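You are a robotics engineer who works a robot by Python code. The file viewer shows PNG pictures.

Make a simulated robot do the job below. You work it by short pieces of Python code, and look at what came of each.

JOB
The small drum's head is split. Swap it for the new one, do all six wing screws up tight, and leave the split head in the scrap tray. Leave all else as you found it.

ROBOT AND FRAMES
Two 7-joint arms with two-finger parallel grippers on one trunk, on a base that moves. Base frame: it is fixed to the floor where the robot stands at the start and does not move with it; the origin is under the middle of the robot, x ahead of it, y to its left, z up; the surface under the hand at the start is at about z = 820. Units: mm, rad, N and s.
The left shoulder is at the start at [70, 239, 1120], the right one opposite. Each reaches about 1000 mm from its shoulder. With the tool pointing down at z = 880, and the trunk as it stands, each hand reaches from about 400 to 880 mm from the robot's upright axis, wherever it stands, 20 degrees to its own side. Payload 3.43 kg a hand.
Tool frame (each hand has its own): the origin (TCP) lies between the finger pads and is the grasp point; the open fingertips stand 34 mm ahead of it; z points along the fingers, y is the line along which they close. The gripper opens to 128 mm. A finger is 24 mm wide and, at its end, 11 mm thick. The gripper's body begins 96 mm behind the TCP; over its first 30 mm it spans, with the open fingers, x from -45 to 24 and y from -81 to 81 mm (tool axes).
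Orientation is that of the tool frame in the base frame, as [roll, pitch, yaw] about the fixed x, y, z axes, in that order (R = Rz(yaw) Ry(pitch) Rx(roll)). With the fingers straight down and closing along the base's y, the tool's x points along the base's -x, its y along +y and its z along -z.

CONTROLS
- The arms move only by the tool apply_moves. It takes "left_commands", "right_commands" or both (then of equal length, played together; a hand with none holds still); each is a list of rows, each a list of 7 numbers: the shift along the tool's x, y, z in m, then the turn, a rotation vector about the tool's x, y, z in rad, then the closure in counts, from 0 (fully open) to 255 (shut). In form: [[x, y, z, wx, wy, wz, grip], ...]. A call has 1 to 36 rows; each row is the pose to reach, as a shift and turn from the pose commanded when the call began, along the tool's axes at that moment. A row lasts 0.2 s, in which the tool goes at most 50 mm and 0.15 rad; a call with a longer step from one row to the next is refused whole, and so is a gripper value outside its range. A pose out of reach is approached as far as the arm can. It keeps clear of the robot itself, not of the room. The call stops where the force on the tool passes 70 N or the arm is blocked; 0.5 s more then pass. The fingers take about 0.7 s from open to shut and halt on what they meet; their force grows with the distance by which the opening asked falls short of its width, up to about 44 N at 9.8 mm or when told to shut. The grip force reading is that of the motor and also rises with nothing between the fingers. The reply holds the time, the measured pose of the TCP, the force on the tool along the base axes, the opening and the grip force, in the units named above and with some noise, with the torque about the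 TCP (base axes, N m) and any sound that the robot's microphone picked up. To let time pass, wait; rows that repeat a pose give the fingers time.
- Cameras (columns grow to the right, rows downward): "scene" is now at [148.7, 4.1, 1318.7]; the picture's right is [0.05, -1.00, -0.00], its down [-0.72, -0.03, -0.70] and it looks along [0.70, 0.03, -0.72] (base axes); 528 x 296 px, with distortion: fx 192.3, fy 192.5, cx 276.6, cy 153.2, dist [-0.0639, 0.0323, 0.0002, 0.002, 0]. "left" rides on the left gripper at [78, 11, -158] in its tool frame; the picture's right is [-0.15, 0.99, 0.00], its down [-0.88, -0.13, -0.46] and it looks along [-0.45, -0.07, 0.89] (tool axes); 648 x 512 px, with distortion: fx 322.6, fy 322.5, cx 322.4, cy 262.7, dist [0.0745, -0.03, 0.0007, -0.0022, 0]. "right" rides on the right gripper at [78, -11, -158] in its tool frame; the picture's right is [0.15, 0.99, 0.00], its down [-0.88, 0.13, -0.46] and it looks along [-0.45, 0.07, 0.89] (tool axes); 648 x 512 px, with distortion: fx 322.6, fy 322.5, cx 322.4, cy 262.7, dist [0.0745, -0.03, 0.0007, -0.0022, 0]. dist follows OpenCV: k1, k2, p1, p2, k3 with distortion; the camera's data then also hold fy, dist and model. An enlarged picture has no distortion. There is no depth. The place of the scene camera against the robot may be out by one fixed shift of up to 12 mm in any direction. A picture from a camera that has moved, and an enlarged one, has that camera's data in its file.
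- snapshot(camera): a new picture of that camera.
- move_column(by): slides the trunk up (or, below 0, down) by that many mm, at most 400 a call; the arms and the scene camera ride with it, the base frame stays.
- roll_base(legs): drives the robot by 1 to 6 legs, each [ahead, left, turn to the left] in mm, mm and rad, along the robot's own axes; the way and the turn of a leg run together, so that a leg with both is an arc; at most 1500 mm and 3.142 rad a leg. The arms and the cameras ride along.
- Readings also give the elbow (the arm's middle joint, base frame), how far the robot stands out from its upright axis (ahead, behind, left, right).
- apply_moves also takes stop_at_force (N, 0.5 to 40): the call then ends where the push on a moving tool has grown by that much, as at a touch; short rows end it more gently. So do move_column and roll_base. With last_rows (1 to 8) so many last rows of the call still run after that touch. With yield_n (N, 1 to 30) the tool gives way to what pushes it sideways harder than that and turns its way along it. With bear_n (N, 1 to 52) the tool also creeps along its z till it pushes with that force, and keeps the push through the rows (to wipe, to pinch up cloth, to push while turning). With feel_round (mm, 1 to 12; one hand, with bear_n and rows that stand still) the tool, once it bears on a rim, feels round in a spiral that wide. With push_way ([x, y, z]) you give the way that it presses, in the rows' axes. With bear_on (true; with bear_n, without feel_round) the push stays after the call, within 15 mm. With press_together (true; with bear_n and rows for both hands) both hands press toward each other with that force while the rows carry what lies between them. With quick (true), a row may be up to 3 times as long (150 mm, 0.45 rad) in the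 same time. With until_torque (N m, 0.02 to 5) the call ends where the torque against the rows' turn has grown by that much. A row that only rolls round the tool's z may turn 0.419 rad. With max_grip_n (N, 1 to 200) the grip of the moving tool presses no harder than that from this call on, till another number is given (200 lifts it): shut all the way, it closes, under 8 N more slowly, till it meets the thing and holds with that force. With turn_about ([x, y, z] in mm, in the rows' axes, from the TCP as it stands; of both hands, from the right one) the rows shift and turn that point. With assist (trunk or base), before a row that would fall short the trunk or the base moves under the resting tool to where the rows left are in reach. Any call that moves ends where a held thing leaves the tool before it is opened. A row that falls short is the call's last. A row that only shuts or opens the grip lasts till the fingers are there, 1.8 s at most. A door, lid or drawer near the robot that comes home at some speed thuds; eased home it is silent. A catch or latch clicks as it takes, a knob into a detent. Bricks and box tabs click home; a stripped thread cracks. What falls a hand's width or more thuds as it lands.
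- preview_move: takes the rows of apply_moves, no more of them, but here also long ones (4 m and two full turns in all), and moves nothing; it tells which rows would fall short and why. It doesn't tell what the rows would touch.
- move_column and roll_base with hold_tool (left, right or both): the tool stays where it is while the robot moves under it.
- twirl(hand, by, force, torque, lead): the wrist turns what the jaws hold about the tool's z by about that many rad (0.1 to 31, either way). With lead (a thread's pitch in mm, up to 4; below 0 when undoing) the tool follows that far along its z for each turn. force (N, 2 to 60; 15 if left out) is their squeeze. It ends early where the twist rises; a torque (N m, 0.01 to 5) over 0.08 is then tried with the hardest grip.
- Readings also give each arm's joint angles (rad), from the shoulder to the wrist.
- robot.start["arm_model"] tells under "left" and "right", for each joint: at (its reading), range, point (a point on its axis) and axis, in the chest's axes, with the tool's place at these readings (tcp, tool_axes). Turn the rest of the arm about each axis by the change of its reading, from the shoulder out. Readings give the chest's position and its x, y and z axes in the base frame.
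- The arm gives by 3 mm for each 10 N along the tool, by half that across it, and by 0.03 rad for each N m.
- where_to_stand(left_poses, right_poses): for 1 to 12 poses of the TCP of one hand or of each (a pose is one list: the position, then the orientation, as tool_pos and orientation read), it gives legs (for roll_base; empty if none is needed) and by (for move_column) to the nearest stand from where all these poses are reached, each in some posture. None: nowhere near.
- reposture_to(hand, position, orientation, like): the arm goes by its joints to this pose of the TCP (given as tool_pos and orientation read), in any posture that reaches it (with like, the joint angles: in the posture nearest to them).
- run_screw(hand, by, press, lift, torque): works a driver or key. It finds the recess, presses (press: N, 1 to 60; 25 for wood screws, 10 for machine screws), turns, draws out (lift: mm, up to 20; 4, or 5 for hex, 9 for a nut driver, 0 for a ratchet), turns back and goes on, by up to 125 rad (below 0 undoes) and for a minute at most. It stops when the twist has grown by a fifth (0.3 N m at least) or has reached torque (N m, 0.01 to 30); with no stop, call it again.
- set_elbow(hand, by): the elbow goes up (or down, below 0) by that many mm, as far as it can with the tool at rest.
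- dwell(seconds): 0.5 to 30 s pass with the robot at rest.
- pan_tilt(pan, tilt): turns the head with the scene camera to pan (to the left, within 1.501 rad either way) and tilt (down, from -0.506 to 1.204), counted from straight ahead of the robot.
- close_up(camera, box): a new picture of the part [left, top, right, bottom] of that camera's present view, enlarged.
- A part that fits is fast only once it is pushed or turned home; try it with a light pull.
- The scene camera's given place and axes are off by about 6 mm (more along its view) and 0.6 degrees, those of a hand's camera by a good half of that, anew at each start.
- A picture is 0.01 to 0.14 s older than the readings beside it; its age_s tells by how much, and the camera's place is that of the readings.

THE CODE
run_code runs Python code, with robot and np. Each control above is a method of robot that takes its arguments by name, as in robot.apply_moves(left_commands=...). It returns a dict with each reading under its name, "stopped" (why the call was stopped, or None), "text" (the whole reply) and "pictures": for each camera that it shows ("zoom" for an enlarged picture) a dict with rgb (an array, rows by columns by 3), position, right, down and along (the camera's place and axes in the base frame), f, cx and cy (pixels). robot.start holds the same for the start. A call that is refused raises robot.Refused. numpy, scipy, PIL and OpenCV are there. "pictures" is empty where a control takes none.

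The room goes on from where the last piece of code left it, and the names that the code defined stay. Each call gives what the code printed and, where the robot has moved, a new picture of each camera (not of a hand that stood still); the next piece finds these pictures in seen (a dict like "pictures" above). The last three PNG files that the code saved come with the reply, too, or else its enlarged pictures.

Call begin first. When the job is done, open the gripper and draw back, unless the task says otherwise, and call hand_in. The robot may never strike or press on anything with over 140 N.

Request:
begin()

```text
The code runs in /workdir/runs/start0.
clock: 0.0
left_tool_pos: [498.3, 156.7, 1071.2]
left_orientation: [3.141, 0.0, 3.141]
left_contact_force: [0.5, 0.4, -0.4]
left_torque: [0.01, 0.01, 0.02]
left_grip_width: 128.2
left_gripper_force: 0.2
left_joint angles: [1.634, 0.592, -1.087, 2.012, -1.285, 2.009, -1.644]
left_elbow: [442.1, 455.4, 1157.1]
right_tool_pos: [481.4, -200.5, 1048.2]
right_orientation: [3.14, -0.002, -3.14]
right_contact_force: [1.0, -0.4, 0.1]
right_torque: [0.02, -0.04, -0.02]
right_grip_width: 127.9
right_gripper_force: 0.1
right_joint angles: [1.571, 0.707, -1.054, 2.108, -1.29, 2.009, -1.677]
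right_elbow: [415.0, -498.8, 1133.3]
trunk travel left (down, up): [-600.0, 340.0]
robot x, y, heading: [0.6, -1.3, -0.002]
stands out: [550.0, 299.0, 535.0, 578.0]
chest position: [4.0, -0.6, 1118.3]
chest axes: [[1.0, 0.0, -0.0041], [0.0, 1.0, 0.0002], [0.0041, -0.0002, 1.0]]
head pan, tilt: [0.047, 0.796]
at 0 s; pictures: scene, right, left
```

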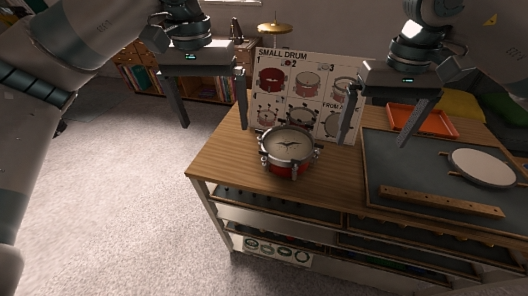

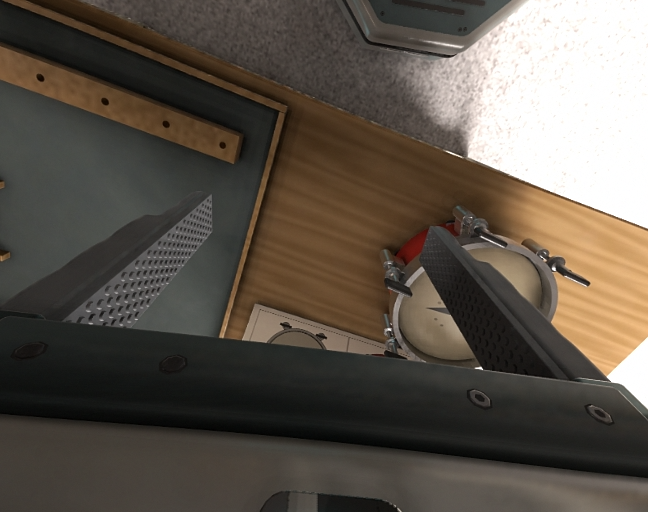

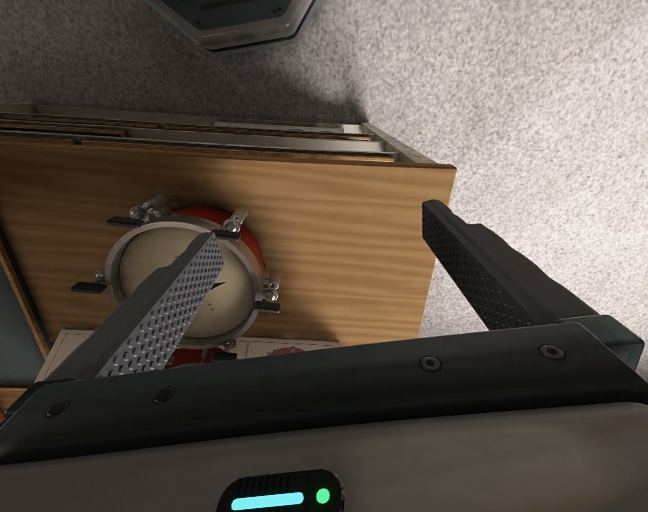

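```python
from PIL import Image
print(robot.start.keys())
print(robot.start['arm_model'])
for k,v in robot.start['pictures'].items(): print(k,{a:b for a,b in v.items() if a!='rgb'})
def save(p,name): Image.fromarray(p['rgb']).save(name)
r=robot.close_up(camera='scene',box=[245,40,375,150]); save(r['pictures']['zoom'],'a.png'); print(r['pictures']['zoom']['rgb'].shape, r['text'])
r=robot.close_up(camera='scene',box=[245,115,335,190]); save(r['pictures']['zoom'],'b.png')
r=robot.close_up(camera='scene',box=[350,90,528,240]); save(r['pictures']['zoom'],'c.png')
```

```text
dict_keys(['stopped', 'text', 'clock', 'left_tool_pos', 'left_orientation', 'left_contact_force', 'left_torque', 'left_grip_width', 'left_gripper_force', 'left_joint angles', 'left_elbow', 'right_tool_pos', 'right_orientation', 'right_contact_force', 'right_torque', 'right_grip_width', 'right_gripper_force', 'right_joint angles', 'right_elbow', 'trunk travel left (down, up)', 'robot x, y, heading', 'stands out', 'chest position', 'chest axes', 'head pan, tilt', 'pictures', 'arm_model'])
{'left': {'at': [1.63415, 0.59254, -1.08786, 2.01219, -1.28421, 2.00957, -1.64497], 'range': [[-1.15192, 2.96706], [-0.40143, 2.56563], [-2.56563, 2.56563], [0.03491, 2.51327], [-2.86234, 2.86234], [-2.00713, 2.00713], [-3.00197, 3.00197]], 'point': [[65.4, 163.5, 0.6], [65.4, 239.7, 0.6], [171.7, 311.4, 7.8], [435.0, 454.9, 40.7], [472.8, 363.9, 95.1], [487.5, 157.3, 192.5], [487.9, 157.3, 137.5]], 'axis': [[0.0, -1.0, 0.0002], [-0.0675, 0.0002, 0.9977], [-0.8277, -0.5584, -0.0559], [0.3185, -0.3854, -0.8661], [-0.0642, 0.9028, -0.4253], [0.9972, 0.0743, 0.0072], [-0.0072, 0.0001, 1.0]], 'slides': [False, False, False, False, False, False, False], 'tcp': [489.2, 157.3, -43.5], 'tool_axes': [[-1.0, -0.0002, -0.0072], [-0.0002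, 1.0, -0.0001], [0.0072, -0.0001, -1.0]]}, 'right': {'at': [1.57149, 0.70633, -1.05366, 2.10766, -1.29015, 2.0094, -1.67744], 'range': [[-1.15192, 2.96706], [-0.40143, 2.56563], [-2.56563, 2.56563], [0.03491, 2.51327], [-2.86234, 2.86234], [-2.00713, 2.00713], [-3.00197, 3.00197]], 'point': [[65.4, -163.1, 0.7], [65.4, -239.2, 0.7], [163.1, -322.6, 1.2], [409.6, -495.7, 18.5], [450.4, -405.9, 72.7], [471.9, -199.8, 170.0], [472.3, -199.8, 115.0]], 'axis': [[0.0, -1.0, 0.0002], [0.0048, -0.0002, -1.0], [0.7608, -0.649, 0.0038], [-0.3251, -0.376, 0.8677], [0.0937, 0.9003, 0.4252], [-0.9943, 0.1068, -0.007], [0.007, -0.0002, -1.0]], 'slides': [False, False, False, False, False, False, False], 'tcp': [473.5, -199.9, -66.0], 'tool_axes': [[-1.0, 0.0004, -0.007], [0.0004, 1.0, -0.0002], [0.007, -0.0002, -1.0]]}}
scene {'position': array([ 148.7,    4.1, 1318.7]), 'right': array([ 4.750e-02, -9.989e-01, -4.000e-04]), 'down': array([-0.7162, -0.0338, -0.6971]), 'along': array([ 0.6963,  0.0334, -0.717 ]), 'f': 192.3, 'cx': 276.6, 'cy': 153.2, 'fy': 192.5, 'dist': array([-0.0639,  0.0323,  0.0002,  0.002 ,  0.    ]), 'model': 'radial', 'age_s': 0.112}
right {'position': array([ 404. , -212. , 1208.4]), 'right': array([-0.1471,  0.9891,  0.0022]), 'down': array([0.8816, 0.1301, 0.4537]), 'along': array([ 0.4485,  0.0687, -0.8911]), 'f': 322.6, 'cx': 322.4, 'cy': 262.7, 'fy': 322.5, 'dist': array([ 0.0745, -0.03  ,  0.0007, -0.0022,  0.    ]), 'model': 'radial', 'age_s': 0.107}
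left {'position': array([ 421.2,  166.6, 1229.9]), 'right': array([ 1.447e-01,  9.895e-01, -3.000e-04]), 'down': array([ 0.8817, -0.1288,  0.4538]), 'along': array([ 0.449 , -0.0659, -0.8911]), 'f': 322.6, 'cx': 322.4, 'cy': 262.7, 'fy': 322.5, 'dist': array([ 0.0745, -0.03  ,  0.0007, -0.0022,  0.    ]), 'model': 'radial', 'age_s': 0.099}
(296, 528, 3) 2.62 times; it has an f, cx and cy of its own
at 0 s; pictures: a.png, b.png, c.png
```

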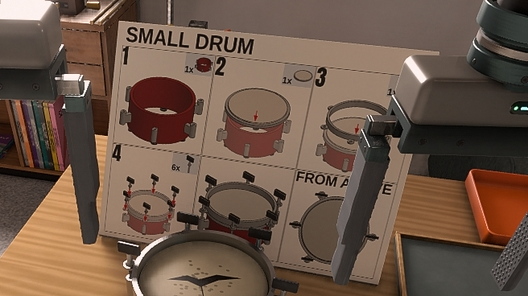

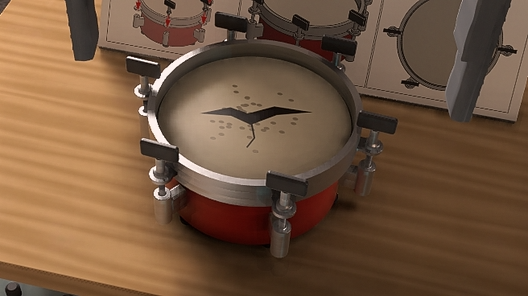

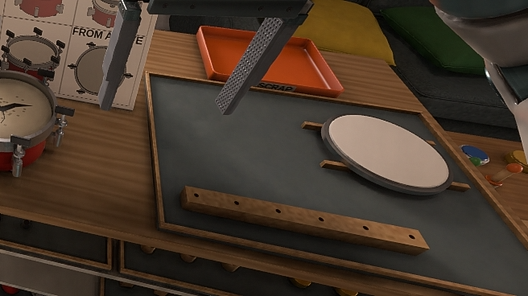

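```python
import cv2, time
from scipy.spatial.transform import Rotation as Rot
from PIL import Image, ImageDraw
np.set_printoptions(precision=3,suppress=True,linewidth=150)
S={'last':robot.start}
GR={'left':0,'right':0}
def upd(r):
    if 'left_tool_pos' in r or 'right_tool_pos' in r:
        S['last']={**S['last'],**r}
    return r
def pose(h):
    r=S['last']; return np.array(r[h+'_tool_pos'],float), Rot.from_euler('xyz',r[h+'_orientation']).as_matrix()
def Rz(a): return Rot.from_euler('z',a).as_matrix()
RD=np.diag([-1.,1,-1])
def down(yaw): return Rz(yaw)@RD
def yaw_of(R):
    y=R[:,1]; return np.arctan2(-y[0],y[1])
def unproj(pic,uv):
    uv=np.array(uv,float).reshape(-1,1,2)
    K=np.array([[pic['f'],0,pic['cx']],[0,pic.get('fy',pic['f']),pic['cy']],[0,0,1]])
    d=np.array(pic['dist'],float) if pic.get('dist') is not None else np.zeros(5)
    n=cv2.undistortPoints(uv,K,d).reshape(-1,2)
    D=n[:,:1]*np.array(pic['right'])+n[:,1:]*np.array(pic['down'])+np.array(pic['along'])
    return D/np.linalg.norm(D,axis=1,keepdims=True)
def onz(pic,uv,z):
    D=unproj(pic,uv); p=np.array(pic['position']); t=(z-p[2])/D[:,2]
    return p+D*t[:,None]
def proj(pic,P):
    P=np.array(P,float).reshape(-1,3)-np.array(pic['position'])
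    C=np.stack([P@np.array(pic['right']),P@np.array(pic['down']),P@np.array(pic['along'])],1)
    K=np.array([[pic['f'],0,pic['cx']],[0,pic.get('fy',pic['f']),pic['cy']],[0,0,1]])
    d=np.array(pic['dist'],float) if pic.get('dist') is not None else np.zeros(5)
    return cv2.projectPoints(C.reshape(-1,1,3),np.zeros(3),np.zeros(3),K,d)[0].reshape(-1,2)
def tri(obs):
    A=np.zeros((3,3));b=np.zeros(3);L=[]
    for pic,uv in obs:
        d=unproj(pic,uv)[0];p=np.array(pic['position']);M=np.eye(3)-np.outer(d,d);A+=M;b+=M@p;L.append((M,p))
    X=np.linalg.solve(A,b); return X,[float(np.linalg.norm(M@(X-p))) for M,p in L]
def rows_to(h,P,R=None,grip=None,step=40,astep=0.12,nmin=1):
    p0,R0=pose(h)
    if R is None: R=R0
    g=GR[h] if grip is None else grip
    d=R0.T@(np.array(P,float)-p0); w=Rot.from_matrix(R0.T@R).as_rotvec()
    n=int(max(nmin,np.ceil(np.linalg.norm(d)/step),np.ceil(np.linalg.norm(w)/astep)))
    return [[*map(float,d/1000*k/n),*map(float,w*k/n),g] for k in range(1,n+1)]
def brief(r,h):
    print(h,'stop:',r.get('stopped'),'t',r.get('clock'),'pos',r.get(h+'_tool_pos'),'ori',r.get(h+'_orientation'),'F',r.get(h+'_contact_force'),'T',r.get(h+'_torque'),'w',r.get(h+'_grip_width'),'gf',r.get(h+'_gripper_force'))
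def go(h,P,R=None,grip=None,step=40,astep=0.12,v=True,nmin=1,**kw):
    rows=rows_to(h,P,R,grip,step,astep,nmin)
    if len(rows)>36: raise ValueError('too many rows')
    if grip is not None: GR[h]=grip
    r=upd(robot.apply_moves(**{h+'_commands':rows},**kw))
    if v: brief(r,h)
    return r
def snap(c): 
    r=robot.snapshot(camera=c); return r['pictures'][c]
def zoom(c,box,name=None):
    p=robot.close_up(camera=c,box=[int(b) for b in box])['pictures']['zoom']
    if name: save(p,name)
    return p
r=go('right',[470,-300,1150],down(0)); print(r['text'])
r=go('left',[480,260,1150],down(0))
zoom('scene',[245,40,375,150],'a.png');
zoom('scene',[245,40,315,100],'b.png');
zoom('scene',[295,55,375,150],'c.png');
```

```text
right stop: None t 2.1 pos [469.4, -297.5, 1152.7] ori [3.14, -0.002, 3.141] F [0.4, -0.1, -0.3] T [0.01, -0.03, 0.01] w 127.9 gf 0.0
clock: 2.1
left_tool_pos: [497.6, 156.0, 1072.3]
left_orientation: [3.14, 0.0, 3.141]
left_contact_force: [-0.7, 0.7, -1.0]
left_torque: [-0.01, 0.03, 0.02]
left_grip_width: 128.2
left_gripper_force: 0.1
left_joint angles: [1.634, 0.592, -1.089, 2.009, -1.285, 2.011, -1.646]
left_elbow: [440.0, 454.1, 1157.8]
right_tool_pos: [469.4, -297.5, 1152.7]
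right_orientation: [3.14, -0.002, 3.141]
right_contact_force: [0.4, -0.1, -0.3]
right_torque: [0.01, -0.03, 0.01]
right_grip_width: 127.9
right_gripper_force: 0.0
right_joint angles: [2.028, 0.939, -1.374, 1.974, -1.07, 1.96, -1.977]
right_elbow: [322.1, -564.4, 1246.8]
right joints allow a turn about the tool's z of: [5.411, -1.047]
trunk travel left (down, up): [-600.0, 340.0]
robot x, y, heading: [0.6, -1.3, -0.002]
stands out: [550.0, 299.0, 534.0, 644.0]
chest position: [3.7, -1.0, 1118.4]
chest axes: [[1.0, -0.0001, -0.0039], [0.0001, 1.0, 0.0005], [0.0039, -0.0005, 1.0]]
head pan, tilt: [0.047, 0.796]
left stop: None t 4.1 pos [478.4, 259.2, 1151.2] ori [3.141, 0.0, 3.141] F [0.2, 0.2, -0.3] T [0.0, -0.01, 0.0] w 128.2 gf 0.0
at 4 s; pictures: scene, right, left, a.png, b.png, c.png
```

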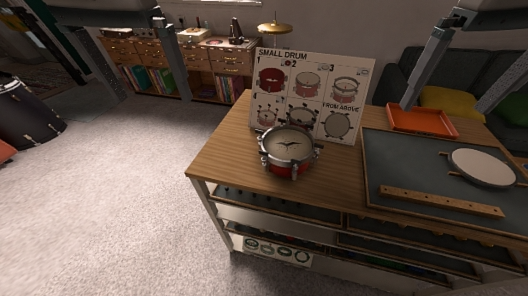

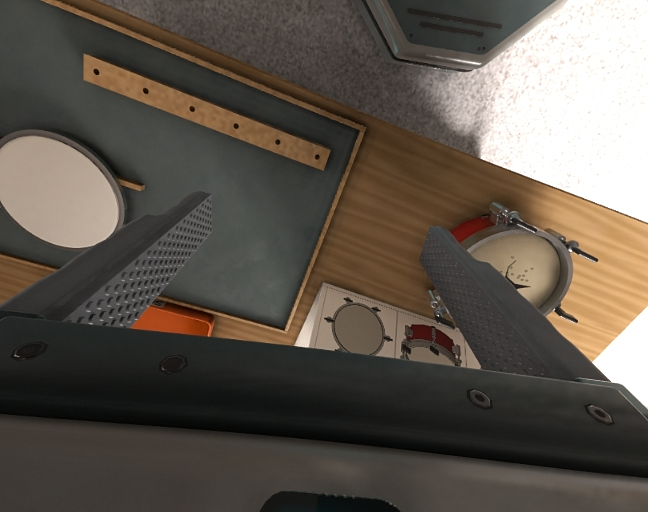

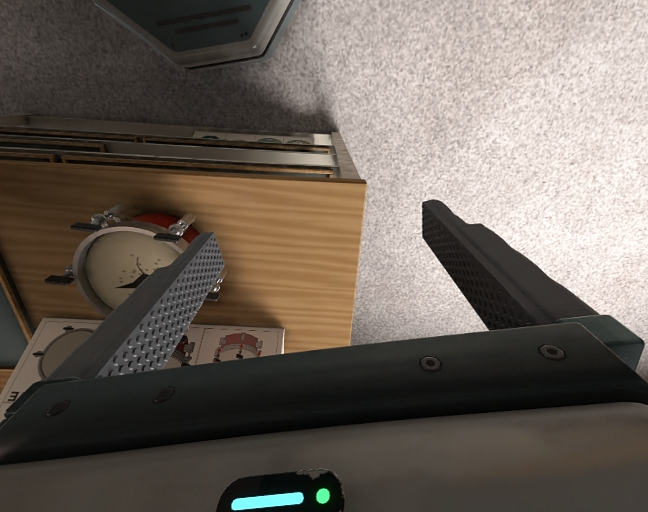

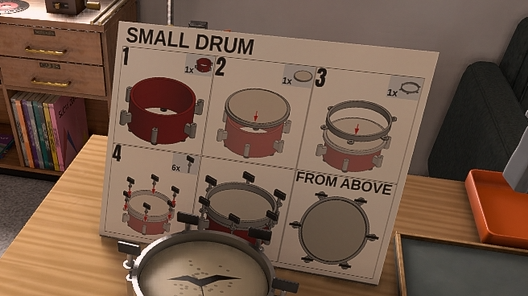

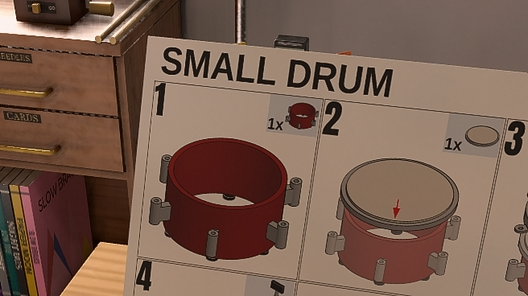

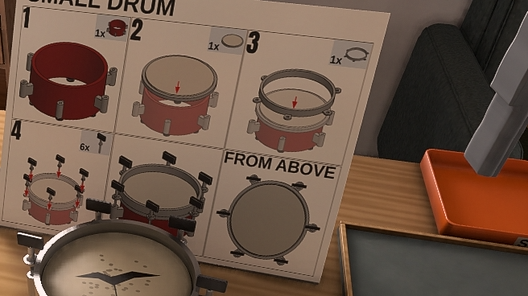

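```python
sc=seen['scene']
for n,uv,z in [('drum top',(289,146),900),('table FL',(185,174),820),('table front',(380,209),820),('table front2',(520,238),820),('table BL',(247,90),820),('rackL',(380,189),840),('rackR',(503,212),840),('newhead',(483,167),840),('tray',(421,120),825),('cardL',(250,127),820),('cardR',(356,145),820),('mat FL',(367,206),830),('mat BL',(362,127),830)]:
    print(n,onz(sc,uv,z))
zoom('scene',[252,98,322,135],'a.png');
zoom('scene',[320,68,370,108],'b.png');
zoom('scene',[315,100,365,145],'c.png');
```

```text
drum top [[588.876 -13.85  900.   ]]
table FL [[522.511 327.443 820.   ]]
table front [[ 424.697 -278.426  820.   ]]
table front2 [[ 362.278 -603.259  820.   ]]
table BL [[1100.372  209.792  820.   ]]
rackL [[ 479.651 -288.156  840.   ]]
rackR [[ 420.545 -596.531  840.   ]]
newhead [[ 582.342 -661.119  840.   ]]
tray [[ 863.791 -601.889  825.   ]]
cardL [[780.798 146.12  820.   ]]
cardR [[ 691.019 -272.519  820.   ]]
mat FL [[ 427.266 -238.396  830.   ]]
mat BL [[ 791.304 -318.773  830.   ]]
at 4 s; pictures: a.png, b.png, c.png
```

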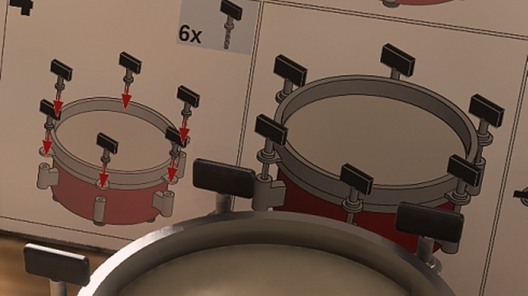

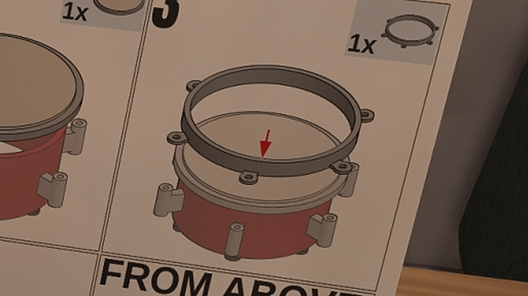

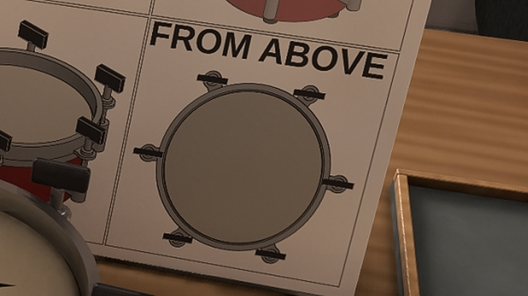

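```python
def Ry(a): return Rot.from_euler('y',a).as_matrix()
def Rx(a): return Rot.from_euler('x',a).as_matrix()
RL=Rz(-0.7)@Ry(-0.75)@RD
RR=Rz(0.5)@Ry(-0.75)@RD
print(RL[:,2],RR[:,2])
print(robot.preview_move(left_commands=rows_to('left',[500,230,1130],RL))['text'])
print(robot.preview_move(right_commands=rows_to('right',[480,-250,1130],RR))['text'])
```

```text
[ 0.521 -0.439 -0.732] [ 0.598  0.327 -0.732]
every row is in reach
every row is in reach
at 4 s; pictures: scene
```

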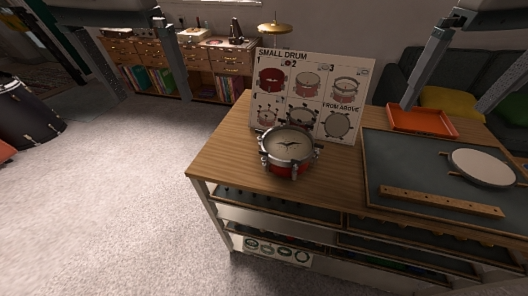

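```python
r=go('left',[500,230,1130],RL)
r=go('right',[480,-250,1130],RR)
pL=snap('left');pR=snap('right');sc=snap('scene')
```

```text
left stop: None t 7.1 pos [502.3, 232.6, 1128.9] ori [3.139, 0.753, 2.447] F [0.4, -0.3, -0.2] T [-0.01, -0.02, 0.0] w 128.2 gf 0.0
right stop: None t 9.9 pos [480.5, -253.3, 1127.5] ori [-3.136, 0.753, -2.645] F [0.2, -0.3, 1.0] T [0.01, -0.02, 0.0] w 127.9 gf 0.0
at 10 s; pictures: scene, right, left
```

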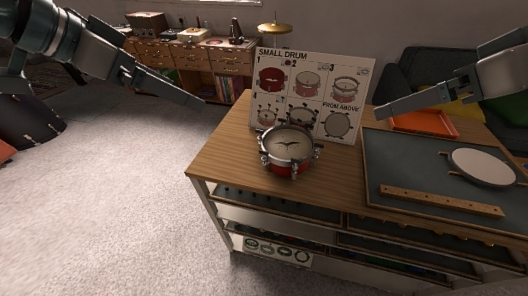

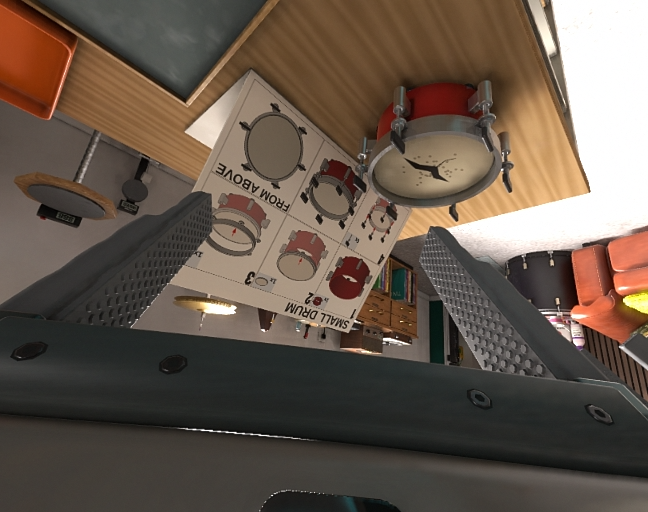

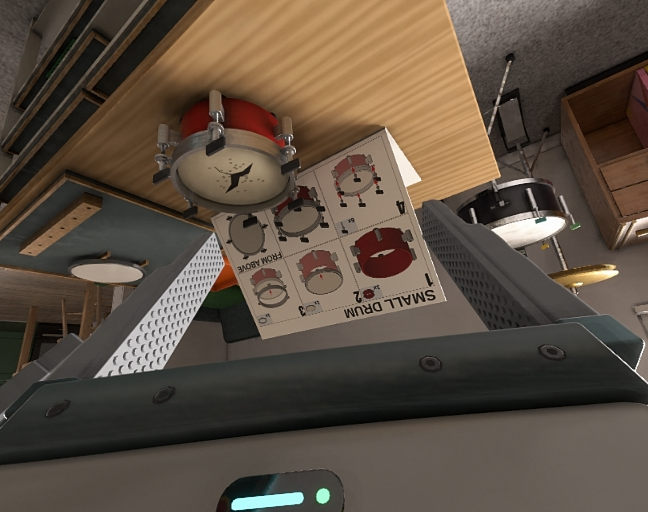

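```python
print('card TL',tri([(pL,(446,301)),(pR,(349,333)),(sc,(255,46))]))
print('card TR',tri([(pL,(261,338)),(sc,(378,58))]))
print('card BL',tri([(pL,(385,127)),(sc,(249,127))]))
print('card BR',tri([(pR,(251,69)),(sc,(356,145))]))
print('table FL',tri([(pR,(590,191)),(sc,(185,174))]))
zR=zoom('right',[345,70,535,230],'a.png')
zL=zoom('left',[135,80,315,225],'b.png')
print({k:v for k,v in zR.items() if k!='rgb'})
```

```text
card TL (array([ 914.755,  116.265, 1087.665]), [4.025850260148375, 4.914093275981295, 8.034314074955565])
card TR (array([ 825.16 , -301.632, 1086.278]), [4.455298199031632, 4.455298199031342])
card BL (array([763.969, 147.186, 829.568]), [1.5904990055727144, 1.5904990055728132])
card BR (array([ 677.063, -269.053,  823.136]), [6.001952461447996, 6.001952461448051])
table FL (array([518.808, 326.99 , 815.041]), [4.759508073878187, 4.7595080738782976])
{'position': array([ 339.4, -341.4, 1189.8]), 'right': array([-0.564,  0.82 , -0.102]), 'down': array([0.229, 0.273, 0.934]), 'along': array([ 0.794,  0.503, -0.342]), 'f': 1056.3, 'cx': -53.3, 'cy': 618.1, 'age_s': 0.103}
at 10 s; pictures: a.png, b.png
```

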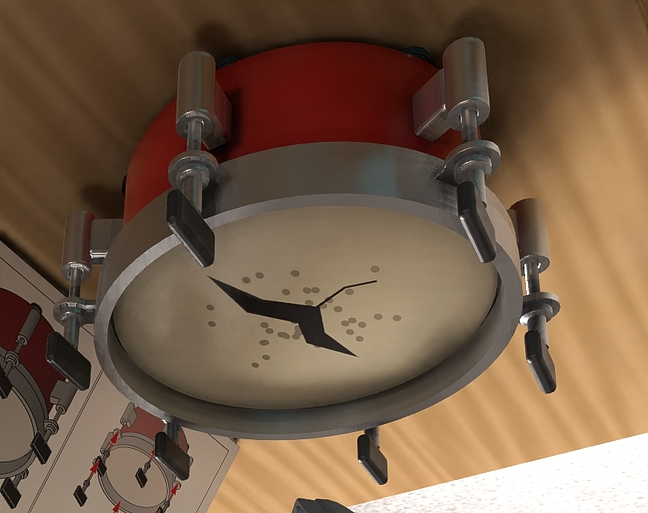

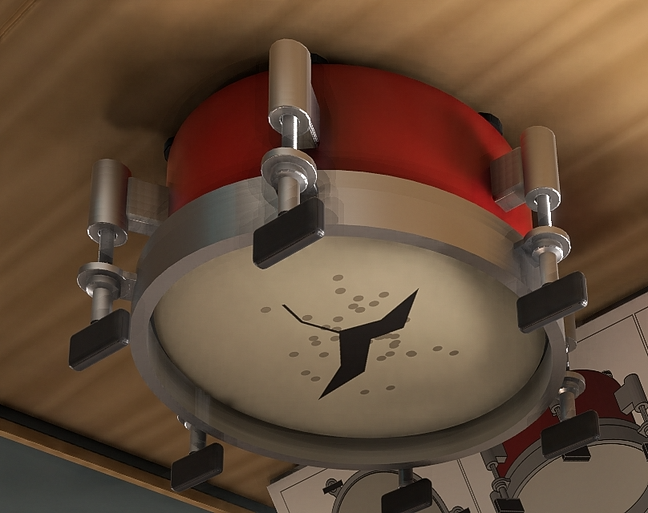

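```python
W0={}
for n,a,b in [('A',(191,228),(197,467)),('B',(476,222),(99,340)),('C',(540,361),(288,232)),('D',(372,459),(552,302)),('E',(172,456),(570,434)),('F',(68,361),(406,498)),('c1',(208,277),(319,399)),('c2',(357,356),(419,288)),('c3',(377,282),(284,305))]:
    X,e=tri([(zR,a),(zL,b)]); W0[n]=X; print(n,X,np.round(e,1))
C=np.mean([W0[k] for k in 'ABCDEF'],0);print(C)
for k in 'ABCDEF': d=W0[k]-C; print(k,np.hypot(*d[:2]),np.degrees(np.arctan2(d[1],d[0])))
r=go('left',[470,300,1130],down(0))
r=go('right',[600,-20,1040],down(0))
```

```text
A [ 567.274 -111.528  916.216] [3.9 3.9]
B [500.029 -41.809 917.243] [4. 4.]
C [527.066  51.463 917.402] [3.7 3.7]
D [621.278  74.507 917.252] [3.3 3.3]
E [688.399   4.517 916.509] [3. 3.]
F [661.755 -88.671 915.338] [2.8 2.8]
c1 [601.758 -65.074 892.952] [3.6 3.6]
c2 [594.913  26.337 892.929] [3.6 3.6]
c3 [557.921 -12.6   893.656] [3.9 3.9]
[594.3   -18.587 916.66 ]
A 96.79061855219616 -106.21372532874965
B 97.08901549869732 -166.16174104234813
C 97.0945964192111 133.82539634940332
D 96.92433288909865 73.83872739100038
E 96.89373189777419 13.794576199250756
F 97.27195551351758 -46.09532556045484
left stop: None t 12.2 pos [469.2, 299.6, 1130.4] ori [-3.141, -0.004, 3.14] F [0.6, -0.7, 0.1] T [0.03, -0.01, 0.0] w 128.2 gf 0.0
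right stop: None t 14.5 pos [599.9, -16.5, 1040.4] ori [-3.137, -0.002, -3.137] F [0.7, 0.4, 0.5] T [-0.02, 0.02, 0.01] w 127.9 gf 0.0
at 15 s; pictures: scene, right, left
```

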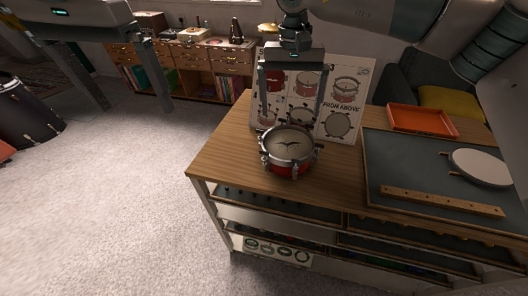

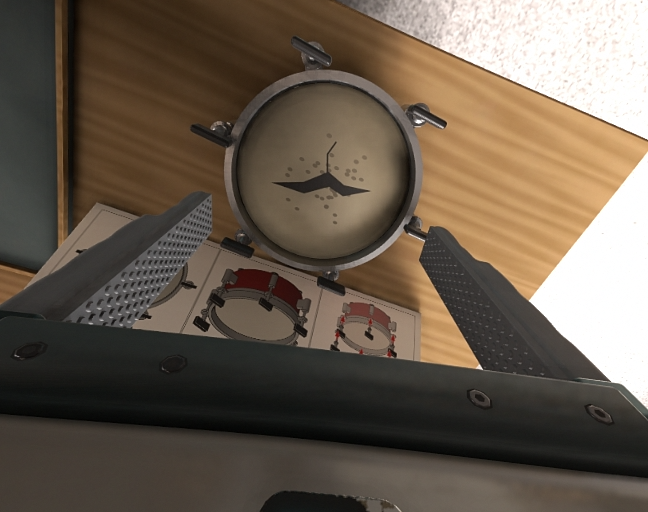

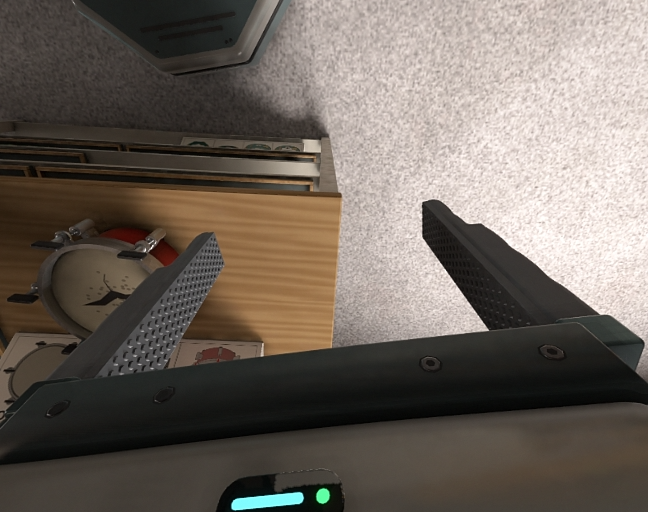

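```python
print(r['text'])
def look(h,X,half=60,name=None):
    # zoom round a world point
    r=robot.snapshot(camera=h); p=r['pictures'][h]
    uv=proj(p,X)[0]
    w=half;hh=half*512/648
    l=min(max(uv[0]-w,0),648-2*w);t=min(max(uv[1]-hh,0),512-2*hh)
    z=zoom(h,[l,t,l+2*w,t+2*hh],name)
    z['tool']=pose(h)
    return z
def settle(s=0.5): return upd(robot.dwell(seconds=s))
V=[]
Hc=np.array([594,-19,893.])
def view_at(h,P,R,X=Hc,half=90):
    r=go(h,P,R,v=False); r=settle(); z=look(h,X,half); z['j']=r[h+'_joint angles']
    p,Rt=z['tool']; print(r['stopped'],p,'cam in tool',Rt.T@(z['position']-p),r[h+'_joint angles'])
    return z
V.append(view_at('right',[600,-20,1040],down(0)))
V.append(view_at('right',[600,-20,990],down(0)))
V.append(view_at('right',[600,-20,1010],down(0.7)))
V.append(view_at('right',[594,-30,1010],down(-0.8)))
V.append(view_at('right',[590,-30,1010],down(-1.6)))
def sheet(L,name,cols=3,sc=0.6):
    ims=[cv2.resize(z['rgb'] if isinstance(z,dict) else z,None,fx=sc,fy=sc,interpolation=cv2.INTER_AREA) for z in L]
    while len(ims)%cols: ims.append(np.zeros_like(ims[0]))
    Image.fromarray(np.vstack([np.hstack(ims[i:i+cols]) for i in range(0,len(ims),cols)])).save(name)
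sheet(V,'a.png')
```

```text
clock: 14.5
left_tool_pos: [468.8, 300.8, 1130.7]
left_orientation: [-3.141, -0.003, 3.138]
left_contact_force: [0.3, -0.1, 0.3]
left_torque: [0.01, -0.03, -0.02]
left_grip_width: 128.2
left_gripper_force: 0.1
left_joint angles: [2.086, 0.967, -1.501, 2.014, -1.079, 1.876, -2.011]
left_elbow: [303.0, 574.6, 1254.5]
right_tool_pos: [599.9, -16.5, 1040.4]
right_orientation: [-3.137, -0.002, -3.137]
right_contact_force: [0.7, 0.4, 0.5]
right_torque: [-0.02, 0.02, 0.01]
right_grip_width: 127.9
right_gripper_force: 0.0
right_joint angles: [1.833, 0.286, -1.518, 1.562, -1.321, 1.7, -1.847]
right_elbow: [474.5, -329.3, 1229.6]
right joints allow a turn about the tool's z of: [5.411, -1.047]
trunk travel left (down, up): [-600.0, 340.0]
robot x, y, heading: [0.6, -1.3, -0.002]
stands out: [648.0, 299.0, 648.0, 396.0]
chest position: [3.3, 1.1, 1117.9]
chest axes: [[1.0, -0.0001, -0.0037], [0.0001, 1.0, -0.0007], [0.0037, 0.0007, 1.0]]
head pan, tilt: [0.047, 0.796]
None [ 600.3  -20.9 1039.7] cam in tool [  79.396  -11.311 -157.983] [1.829, 0.3, -1.517, 1.571, -1.323, 1.695, -1.85]
None [599.9 -21.9 989.2] cam in tool [  76.661  -12.17  -159.215] [1.763, 0.311, -1.55, 1.62, -1.391, 1.637, -1.817]
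None [ 599.9  -18.8 1010.2] cam in tool [  79.078  -11.961 -158.235] [1.759, 0.3, -1.496, 1.6, -1.388, 1.695, -2.525]
None [ 594.3  -31.3 1010.3] cam in tool [  77.653  -11.327 -159.719] [1.836, 0.333, -1.606, 1.635, -1.314, 1.604, -1.038]
None [ 591.1  -31.3 1010.1] cam in tool [  78.734  -14.006 -159.084] [1.88, 0.328, -1.662, 1.651, -1.286, 1.562, -0.239]
at 26 s; pictures: scene, right, a.png
```

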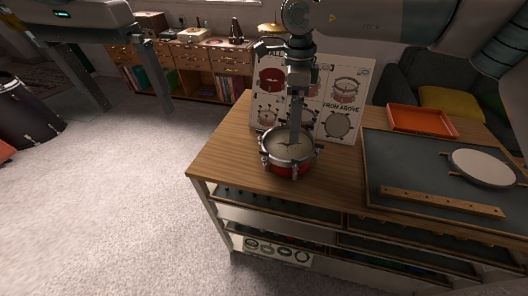

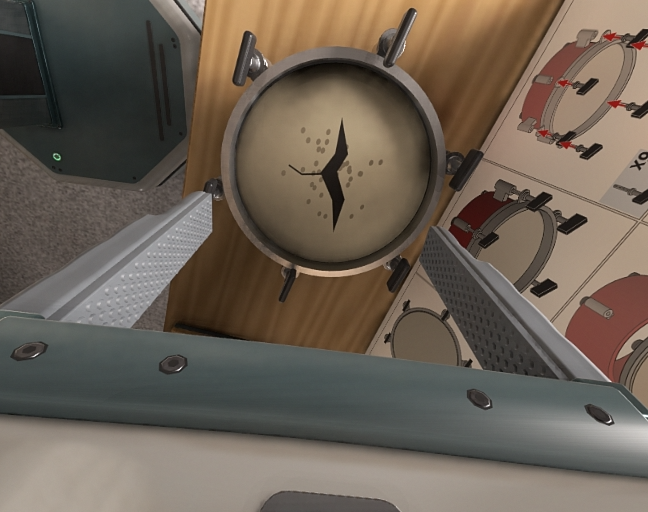

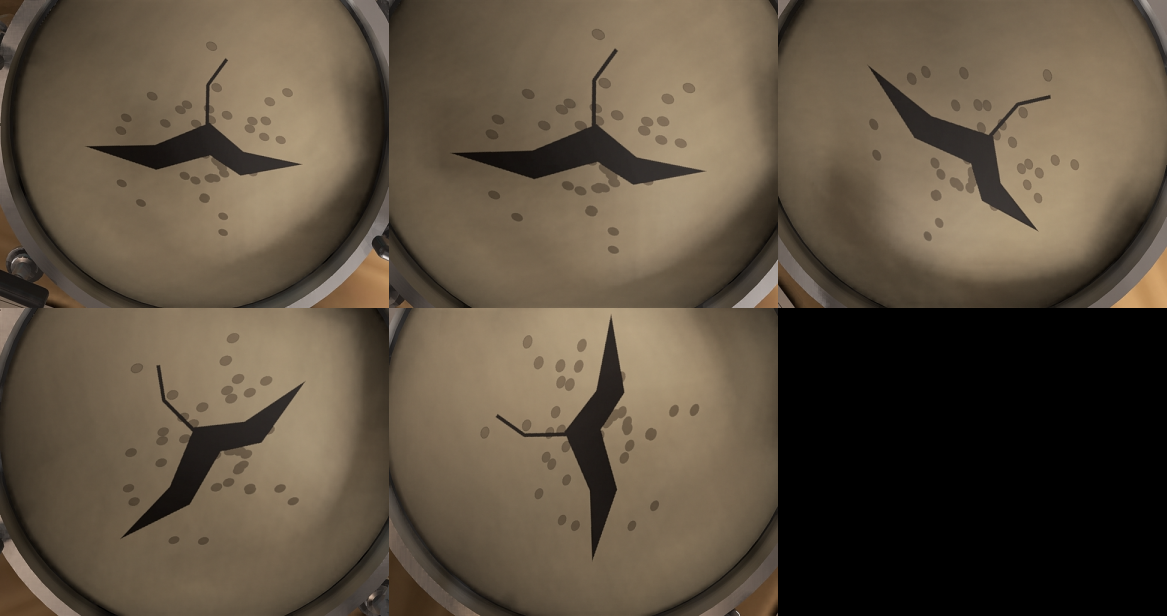

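```python
r=robot.snapshot(camera='right'); print(r.keys(), r['text'])
for i in range(8):
    r=settle(); p=snap('right')
    print(r['clock'],r['right_tool_pos'],r['right_orientation'],p['position'],p['along'],p['right'],r['chest position'],r['robot x, y, heading'])
for i in range(4):
    p=snap('right'); print(p['position'],p['along'],p['right'])
```

```text
dict_keys(['stopped', 'text', 'taken', 'pictures']) taken
26.6 [591.1, -31.3, 1010.1] [3.141, 0.006, 1.547] [ 578.9   48.6 1168.7] [ 0.059 -0.456 -0.888] [0.992 0.125 0.002] [4.6, 0.6, 1119.5] [0.6, -1.3, -0.002]
27.1 [591.1, -31.4, 1010.1] [3.141, 0.006, 1.547] [ 578.9   48.6 1168.6] [ 0.059 -0.456 -0.888] [0.992 0.125 0.002] [4.6, 0.6, 1119.5] [0.6, -1.3, -0.002]
27.6 [591.1, -31.4, 1010.1] [3.141, 0.006, 1.547] [ 578.9   48.6 1168.6] [ 0.059 -0.456 -0.888] [0.992 0.125 0.002] [4.6, 0.6, 1119.5] [0.6, -1.3, -0.002]
28.1 [591.1, -31.4, 1010.1] [3.141, 0.006, 1.547] [ 578.9   48.6 1168.7] [ 0.059 -0.456 -0.888] [0.992 0.125 0.002] [4.6, 0.6, 1119.5] [0.6, -1.3, -0.002]
28.6 [591.1, -31.4, 1010.1] [3.141, 0.006, 1.547] [ 578.9   48.6 1168.7] [ 0.059 -0.456 -0.888] [0.992 0.125 0.002] [4.6, 0.6, 1119.5] [0.6, -1.3, -0.002]
29.1 [591.1, -31.4, 1010.1] [3.141, 0.006, 1.547] [ 578.9   48.6 1168.7] [ 0.059 -0.456 -0.888] [0.992 0.125 0.002] [4.6, 0.6, 1119.5] [0.6, -1.3, -0.002]
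29.6 [591.1, -31.4, 1010.1] [3.141, 0.006, 1.547] [ 578.9   48.6 1168.7] [ 0.059 -0.456 -0.888] [0.992 0.125 0.002] [4.6, 0.6, 1119.5] [0.6, -1.3, -0.002]
30.1 [591.1, -31.4, 1010.1] [3.141, 0.006, 1.547] [ 578.9   48.6 1168.7] [ 0.059 -0.456 -0.888] [0.992 0.125 0.002] [4.6, 0.6, 1119.5] [0.6, -1.3, -0.002]
[ 578.9   48.6 1168.7] [ 0.059 -0.456 -0.888] [0.992 0.125 0.002]
[ 578.9   48.6 1168.7] [ 0.059 -0.456 -0.888] [0.992 0.125 0.002]
[ 578.9   48.6 1168.7] [ 0.059 -0.456 -0.888] [0.992 0.125 0.002]
[ 578.9   48.6 1168.7] [ 0.059 -0.456 -0.888] [0.992 0.125 0.002]
at 30 s; pictures: scene
```

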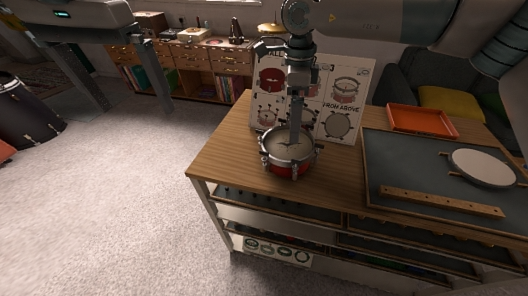

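```python
V.append(view_at('right',[590,-30,1040],down(-2.4)))
V.append(view_at('right',[560,0,1060],down(-1.2)))
V.append(view_at('right',[540,-60,1010],Rz(-0.3)@Ry(-0.4)@RD))
V.append(view_at('right',[590,-80,1010],Rx(0.4)@down(0)))
V.append(view_at('right',[620,-20,1010],Ry(0.25)@down(0)))
V.append(view_at('right',[600,-20,1040],down(0)))
def camR(p): 
    M=np.stack([p['right'],p['down'],p['along']],1); u,s,vt=np.linalg.svd(M); return u@vt
M0=None
for z in V:
    p,Rt=z['tool']; M=Rt.T@camR(z)
    if M0 is None: M0=M
    print(Rt.T@(z['position']-p), Rot.from_matrix(M@M0.T).as_rotvec()*1000)
sheet(V[5:],'a.png')
```

```text
None [ 588.5  -27.7 1039.9] cam in tool [  76.328  -11.684 -159.089] [1.972, 0.319, -1.721, 1.628, -1.196, 1.527, 0.536]
None [ 560.7   -0.6 1060.6] cam in tool [  77.161  -13.045 -157.808] [1.925, 0.281, -1.569, 1.66, -1.229, 1.637, -0.552]
None [ 540.5  -60.5 1011. ] cam in tool [  80.763  -10.671 -157.77 ] [1.925, 0.384, -1.658, 2.107, -1.634, 1.618, -1.138]
None [ 588.1  -79.8 1009.4] cam in tool [  78.486  -12.178 -157.654] [1.682, 0.635, -1.435, 1.806, -1.283, 1.37, -1.955]
None [ 619.3  -17.8 1006.7] cam in tool [  79.263  -11.855 -160.049] [1.782, 0.218, -1.597, 1.295, -1.161, 1.756, -2.032]
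None [ 600.   -19.4 1043. ] cam in tool [  77.037  -12.452 -158.013] [1.874, 0.3, -1.58, 1.573, -1.283, 1.642, -1.855]
[  79.396  -11.311 -157.983] [0. 0. 0.]
[  76.661  -12.17  -159.215] [-2.171 -0.352 -4.082]
[  79.078  -11.961 -158.235] [-2.279  0.063 -3.808]
[  77.653  -11.327 -159.719] [-1.356 -1.132 -4.95 ]
[  78.734  -14.006 -159.084] [-2.815  1.235 -5.589]
[  76.328  -11.684 -159.089] [-0.733 -1.788 -3.454]
[  77.161  -13.045 -157.808] [-1.922 -1.238 -3.404]
[  80.763  -10.671 -157.77 ] [-0.03  -0.799 -2.788]
[  78.486  -12.178 -157.654] [-2.516 -2.36  -4.173]
[  79.263  -11.855 -160.049] [-1.39  -2.571 -2.044]
[  77.037  -12.452 -158.013] [-1.269 -0.036 -3.268]
at 44 s; pictures: scene, right, a.png
```

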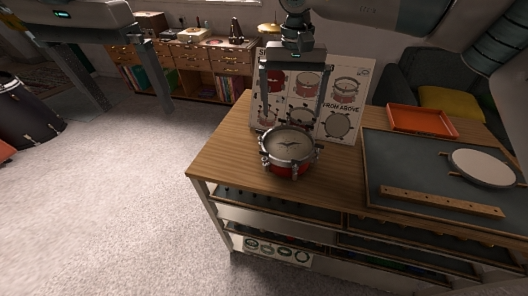

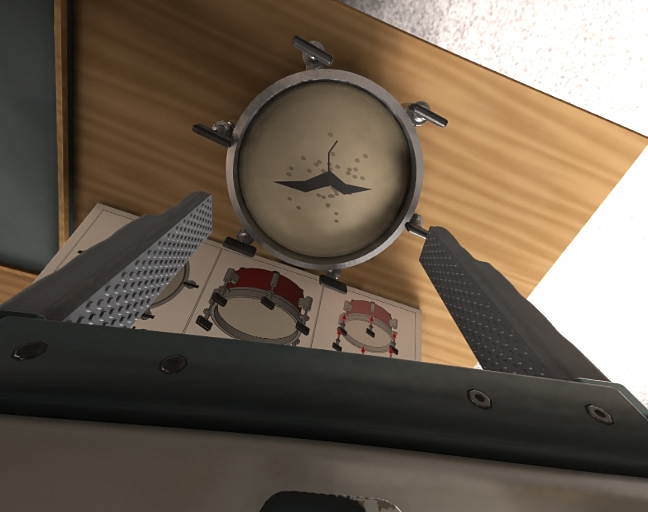

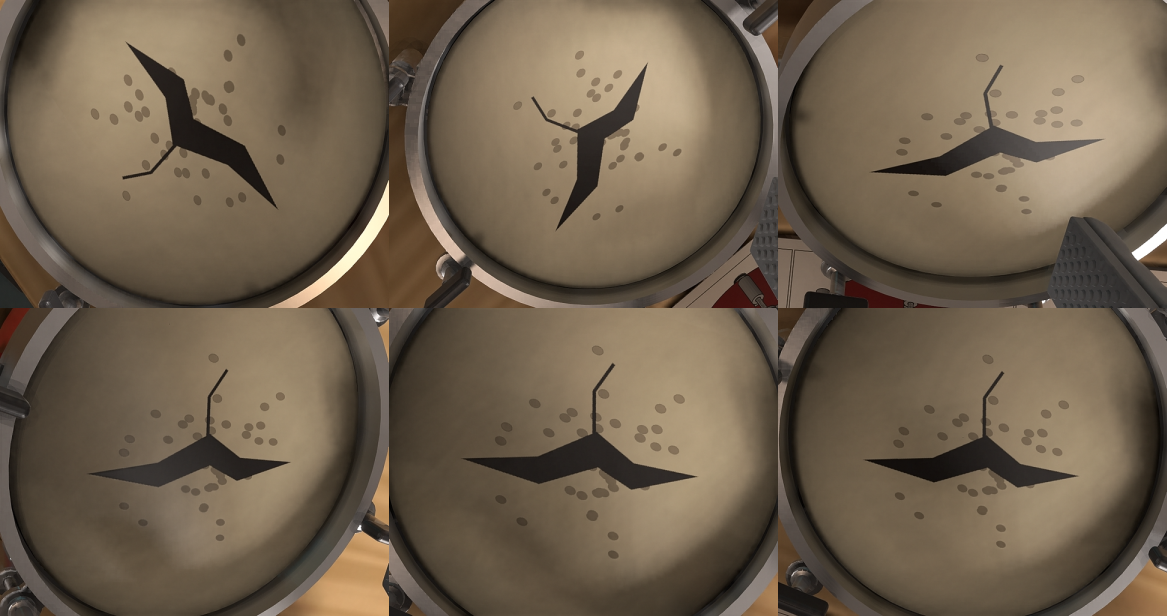

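```python
from scipy.optimize import least_squares
def ortho(pic,c,z,half,res=0.25,gray=False):
    # image: right = -y, down = -x (as seen from the robot)
    n=int(2*half/res); u=(np.arange(n)-n/2+0.5)*res
    Y,X=np.meshgrid(c[1]-u,c[0]-u)
    uv=proj(pic,np.stack([X.ravel(),Y.ravel(),np.full(X.size,z)],1)).astype(np.float32)
    im=cv2.remap(pic['rgb'],uv[:,0].reshape(n,n),uv[:,1].reshape(n,n),cv2.INTER_LINEAR)
    return im
def o2w(c,z,half,res,uv):
    n=int(2*half/res); uv=np.array(uv,float).reshape(-1,2)
    return np.stack([c[0]-(uv[:,1]-n/2+0.5)*res,c[1]-(uv[:,0]-n/2+0.5)*res,np.full(len(uv),z)],1)
def hp(im):
    g=np.log(im.astype(np.float32).mean(2)+10); return cv2.GaussianBlur(g,(0,0),1.5)-cv2.GaussianBlur(g,(0,0),12)
O=[hp(ortho(z,Hc,893,55)) for z in V]
ref=O[1]
pts=np.array([[x,y] for x in (80,220,360) for y in (130,220,310)],float)
OBS=[]
for z,o in zip(V,O):
    sh,_=cv2.phaseCorrelate(ref,o,cv2.createHanningWindow(ref.shape,cv2.CV_32F))
    H=np.array([[1,0,sh[0]],[0,1,sh[1]],[0,0,1]],np.float32)
    cc,H=cv2.findTransformECC(ref,o,H,cv2.MOTION_HOMOGRAPHY,(3,200,1e-6),None,1)
    q=cv2.perspectiveTransform(pts.reshape(-1,1,2),H).reshape(-1,2)
    OBS.append(proj(z,o2w(Hc,893,55,0.25,q)))
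    print(round(cc,3),(q[4]-pts[4])*0.25)
Mn=np.array([[0.15,0.99,0],[-0.88,0.13,-0.46],[-0.45,0.07,0.89]]).T
Mnom=Rot.from_matrix([z['tool'][1].T@camR(z) for z in V]).mean().as_matrix(); tn=np.array([78,-11,-158.])
def corr(z,x,src):
    if src=='cam': Rc=camR(z); pc=np.array(z['position'])
    else: p,Rt=z['tool']; Rc=Rt@Mnom; pc=p+Rt@tn
    R2=Rc@Rot.from_rotvec(x[3:6]).as_matrix(); o=dict(z)
    o.update(position=pc+Rc@x[:3],right=R2[:,0],down=R2[:,1],along=R2[:,2]); return o
P0=o2w(Hc,893,55,0.25,pts)
for src in ('cam','tool'):
    def res(x):
        P=x[6:].reshape(-1,3)
        return np.concatenate([(proj(corr(z,x,src),P)-ob).ravel()/z['f']*280 for z,ob in zip(V,OBS)]+[x[:3]/3*0.5,x[3:6]/0.006*0.5])
    s=least_squares(res,np.r_[np.zeros(6),P0.ravel()],x_scale=np.r_[1,1,1,.003,.003,.003,np.ones(27)])
    print(src,s.x[:3],s.x[3:6]*1000,'rms mm',np.sqrt(np.mean(s.fun[:-6]**2)),s.x[6:].reshape(-1,3).mean(0),P0.mean(0))
    print(s.fun[:-6].reshape(len(V),-1,2).mean(1).T)
    S['cal_'+src]=s.x[:6]
```

```text
0.677 [-0.777  2.559]
1.0 [-0.  0.]
0.496 [ 2.779 -0.828]
0.489 [-5.14  -0.718]
0.484 [-8.091 -2.079]
0.511 [-6.375 -6.462]
0.637 [-6.161 -2.022]
0.676 [-4.934  1.942]
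0.63 [-1.892  1.075]
0.61 [-0.565  1.129]
0.661 [-0.784  0.178]
cam [ 3.161  0.706 13.247] [ -4.196 -12.895  10.499] rms mm 0.7907711223364946 [597.465 -17.589 894.242] [593.875 -19.125 893.   ]
[[-0.339  0.922  0.401 -0.948  0.162  0.455  0.339 -0.447 -0.104 -0.519  0.111]
 [ 0.952 -0.54   0.903 -0.29   0.223 -0.33  -0.038  0.086  0.301  0.013 -1.223]]
tool [3.929 3.404 5.426] [ -3.815 -12.826 -13.419] rms mm 0.8848289790128013 [598.284 -17.149 895.807] [593.875 -19.125 893.   ]
[[ 0.108  0.479  0.169  0.165 -0.522  0.899 -0.595 -0.335  0.305 -0.541 -0.128]
 [-0.165  1.342 -0.163  0.777 -1.76   0.796  0.232 -0.712  0.406 -0.488 -0.19 ]]
at 44 s; pictures: none, as the robot has not moved
```

```python
from scipy import ndimage as ni
def dots(z):
    im=ortho(z,Hc,893,55).astype(np.float32).mean(2)
    bg=cv2.morphologyEx(cv2.GaussianBlur(im,(0,0),1),cv2.MORPH_CLOSE,cv2.getStructuringElement(cv2.MORPH_ELLIPSE,(31,31)))
    d=1-cv2.GaussianBlur(im,(0,0),1)/(bg+1e-3)
    lab,n=ni.label(d>0.11); out=[]
    for i in range(1,n+1):
        m=lab==i; a=m.sum()
        if 110<a<260:
            yy,xx=np.nonzero(m); ev=np.linalg.eigvalsh(np.cov(xx,yy))
            if ev[1]/ev[0]<1.5: out.append([xx.mean(),yy.mean()])
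    return np.array(out)
DD=[dots(z) for z in V]; print([len(d) for d in DD])
ref=DD[1]; OBS=[]
for z,d in zip(V,DD):
    best=None
    for a in d:
        for b in ref:
            s=a-b
            if np.linalg.norm(s)>60: continue
            D=np.linalg.norm(ref[:,None]+s-d[None],axis=2); sc_=(D.min(1)<7).sum()
            if best is None or sc_>best[0]: best=(sc_,s,D)
    D=best[2]; ok=D.min(1)<7; idx=np.nonzero(ok)[0]; q=d[D.argmin(1)[ok]]
    OBS.append((idx,proj(z,o2w(Hc,893,55,0.25,q)))); print(best[0],(q-ref[idx]).mean(0)*.25)
P0=o2w(Hc,893,55,0.25,ref)
for src in ('cam','tool'):
    def res(x):
        P=x[7:].reshape(-1,2);P=np.c_[P,np.full(len(P),x[6])]
        return np.concatenate([(proj(corr(z,x,src),P[i])-ob).ravel()/z['f']*280 for z,(i,ob) in zip(V,OBS)]+[x[:3]/3*2,x[3:6]/0.006*2])
    s=least_squares(res,np.r_[np.zeros(6),893,P0[:,:2].ravel()],x_scale=np.r_[1,1,1,.003,.003,.003,np.ones(1+2*len(P0))])
    print(src,s.x[:3],s.x[3:6]*1000,'rms mm',np.sqrt(np.mean(s.fun[:-6]**2)),s.x[6],s.x[7:].reshape(-1,2).mean(0),P0.mean(0))
    k=0;o=[]
    for i,ob in OBS: o.append(s.fun[k:k+2*len(i)].reshape(-1,2).mean(0)); k+=2*len(i)
    print(np.array(o).T)
    S['cal_'+src]=s.x[:6]
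```

```text
[0, 0, 0, 0, 0, 0, 0, 0, 0, 0, 0]
Traceback (most recent call last):
  File "code12", line 24, in <module>
    D=best[2]; ok=D.min(1)<7; idx=np.nonzero(ok)[0]; q=d[D.argmin(1)[ok]]
      ~~~~^^^
TypeError: 'NoneType' object is not subscriptable
at 44 s; pictures: none, as the robot has not moved
```

```python
sheet([ortho(z,Hc,893,55) for z in V[:6]],'a.png',sc=0.8)
im=ortho(V[1],Hc,893,55).astype(np.float32).mean(2)
bg=cv2.morphologyEx(cv2.GaussianBlur(im,(0,0),1),cv2.MORPH_CLOSE,cv2.getStructuringElement(cv2.MORPH_ELLIPSE,(31,31)))
d=1-cv2.GaussianBlur(im,(0,0),1)/(bg+1e-3)
lab,n=ni.label(d>0.11); print(np.bincount(lab.ravel()))
```

```text
[178854     17    203    215    205    280    206    221    224    377    136    266      3   1672      5      5     31      4    115     28      1
      1      6   1200      1      3      9      2     10      1      3      2     15      2      2    217      7    202    208    205    206    164
      1      2    421   1150    413    218    213    204    216    204    204      8    204   4608]
at 44 s; pictures: a.png
```

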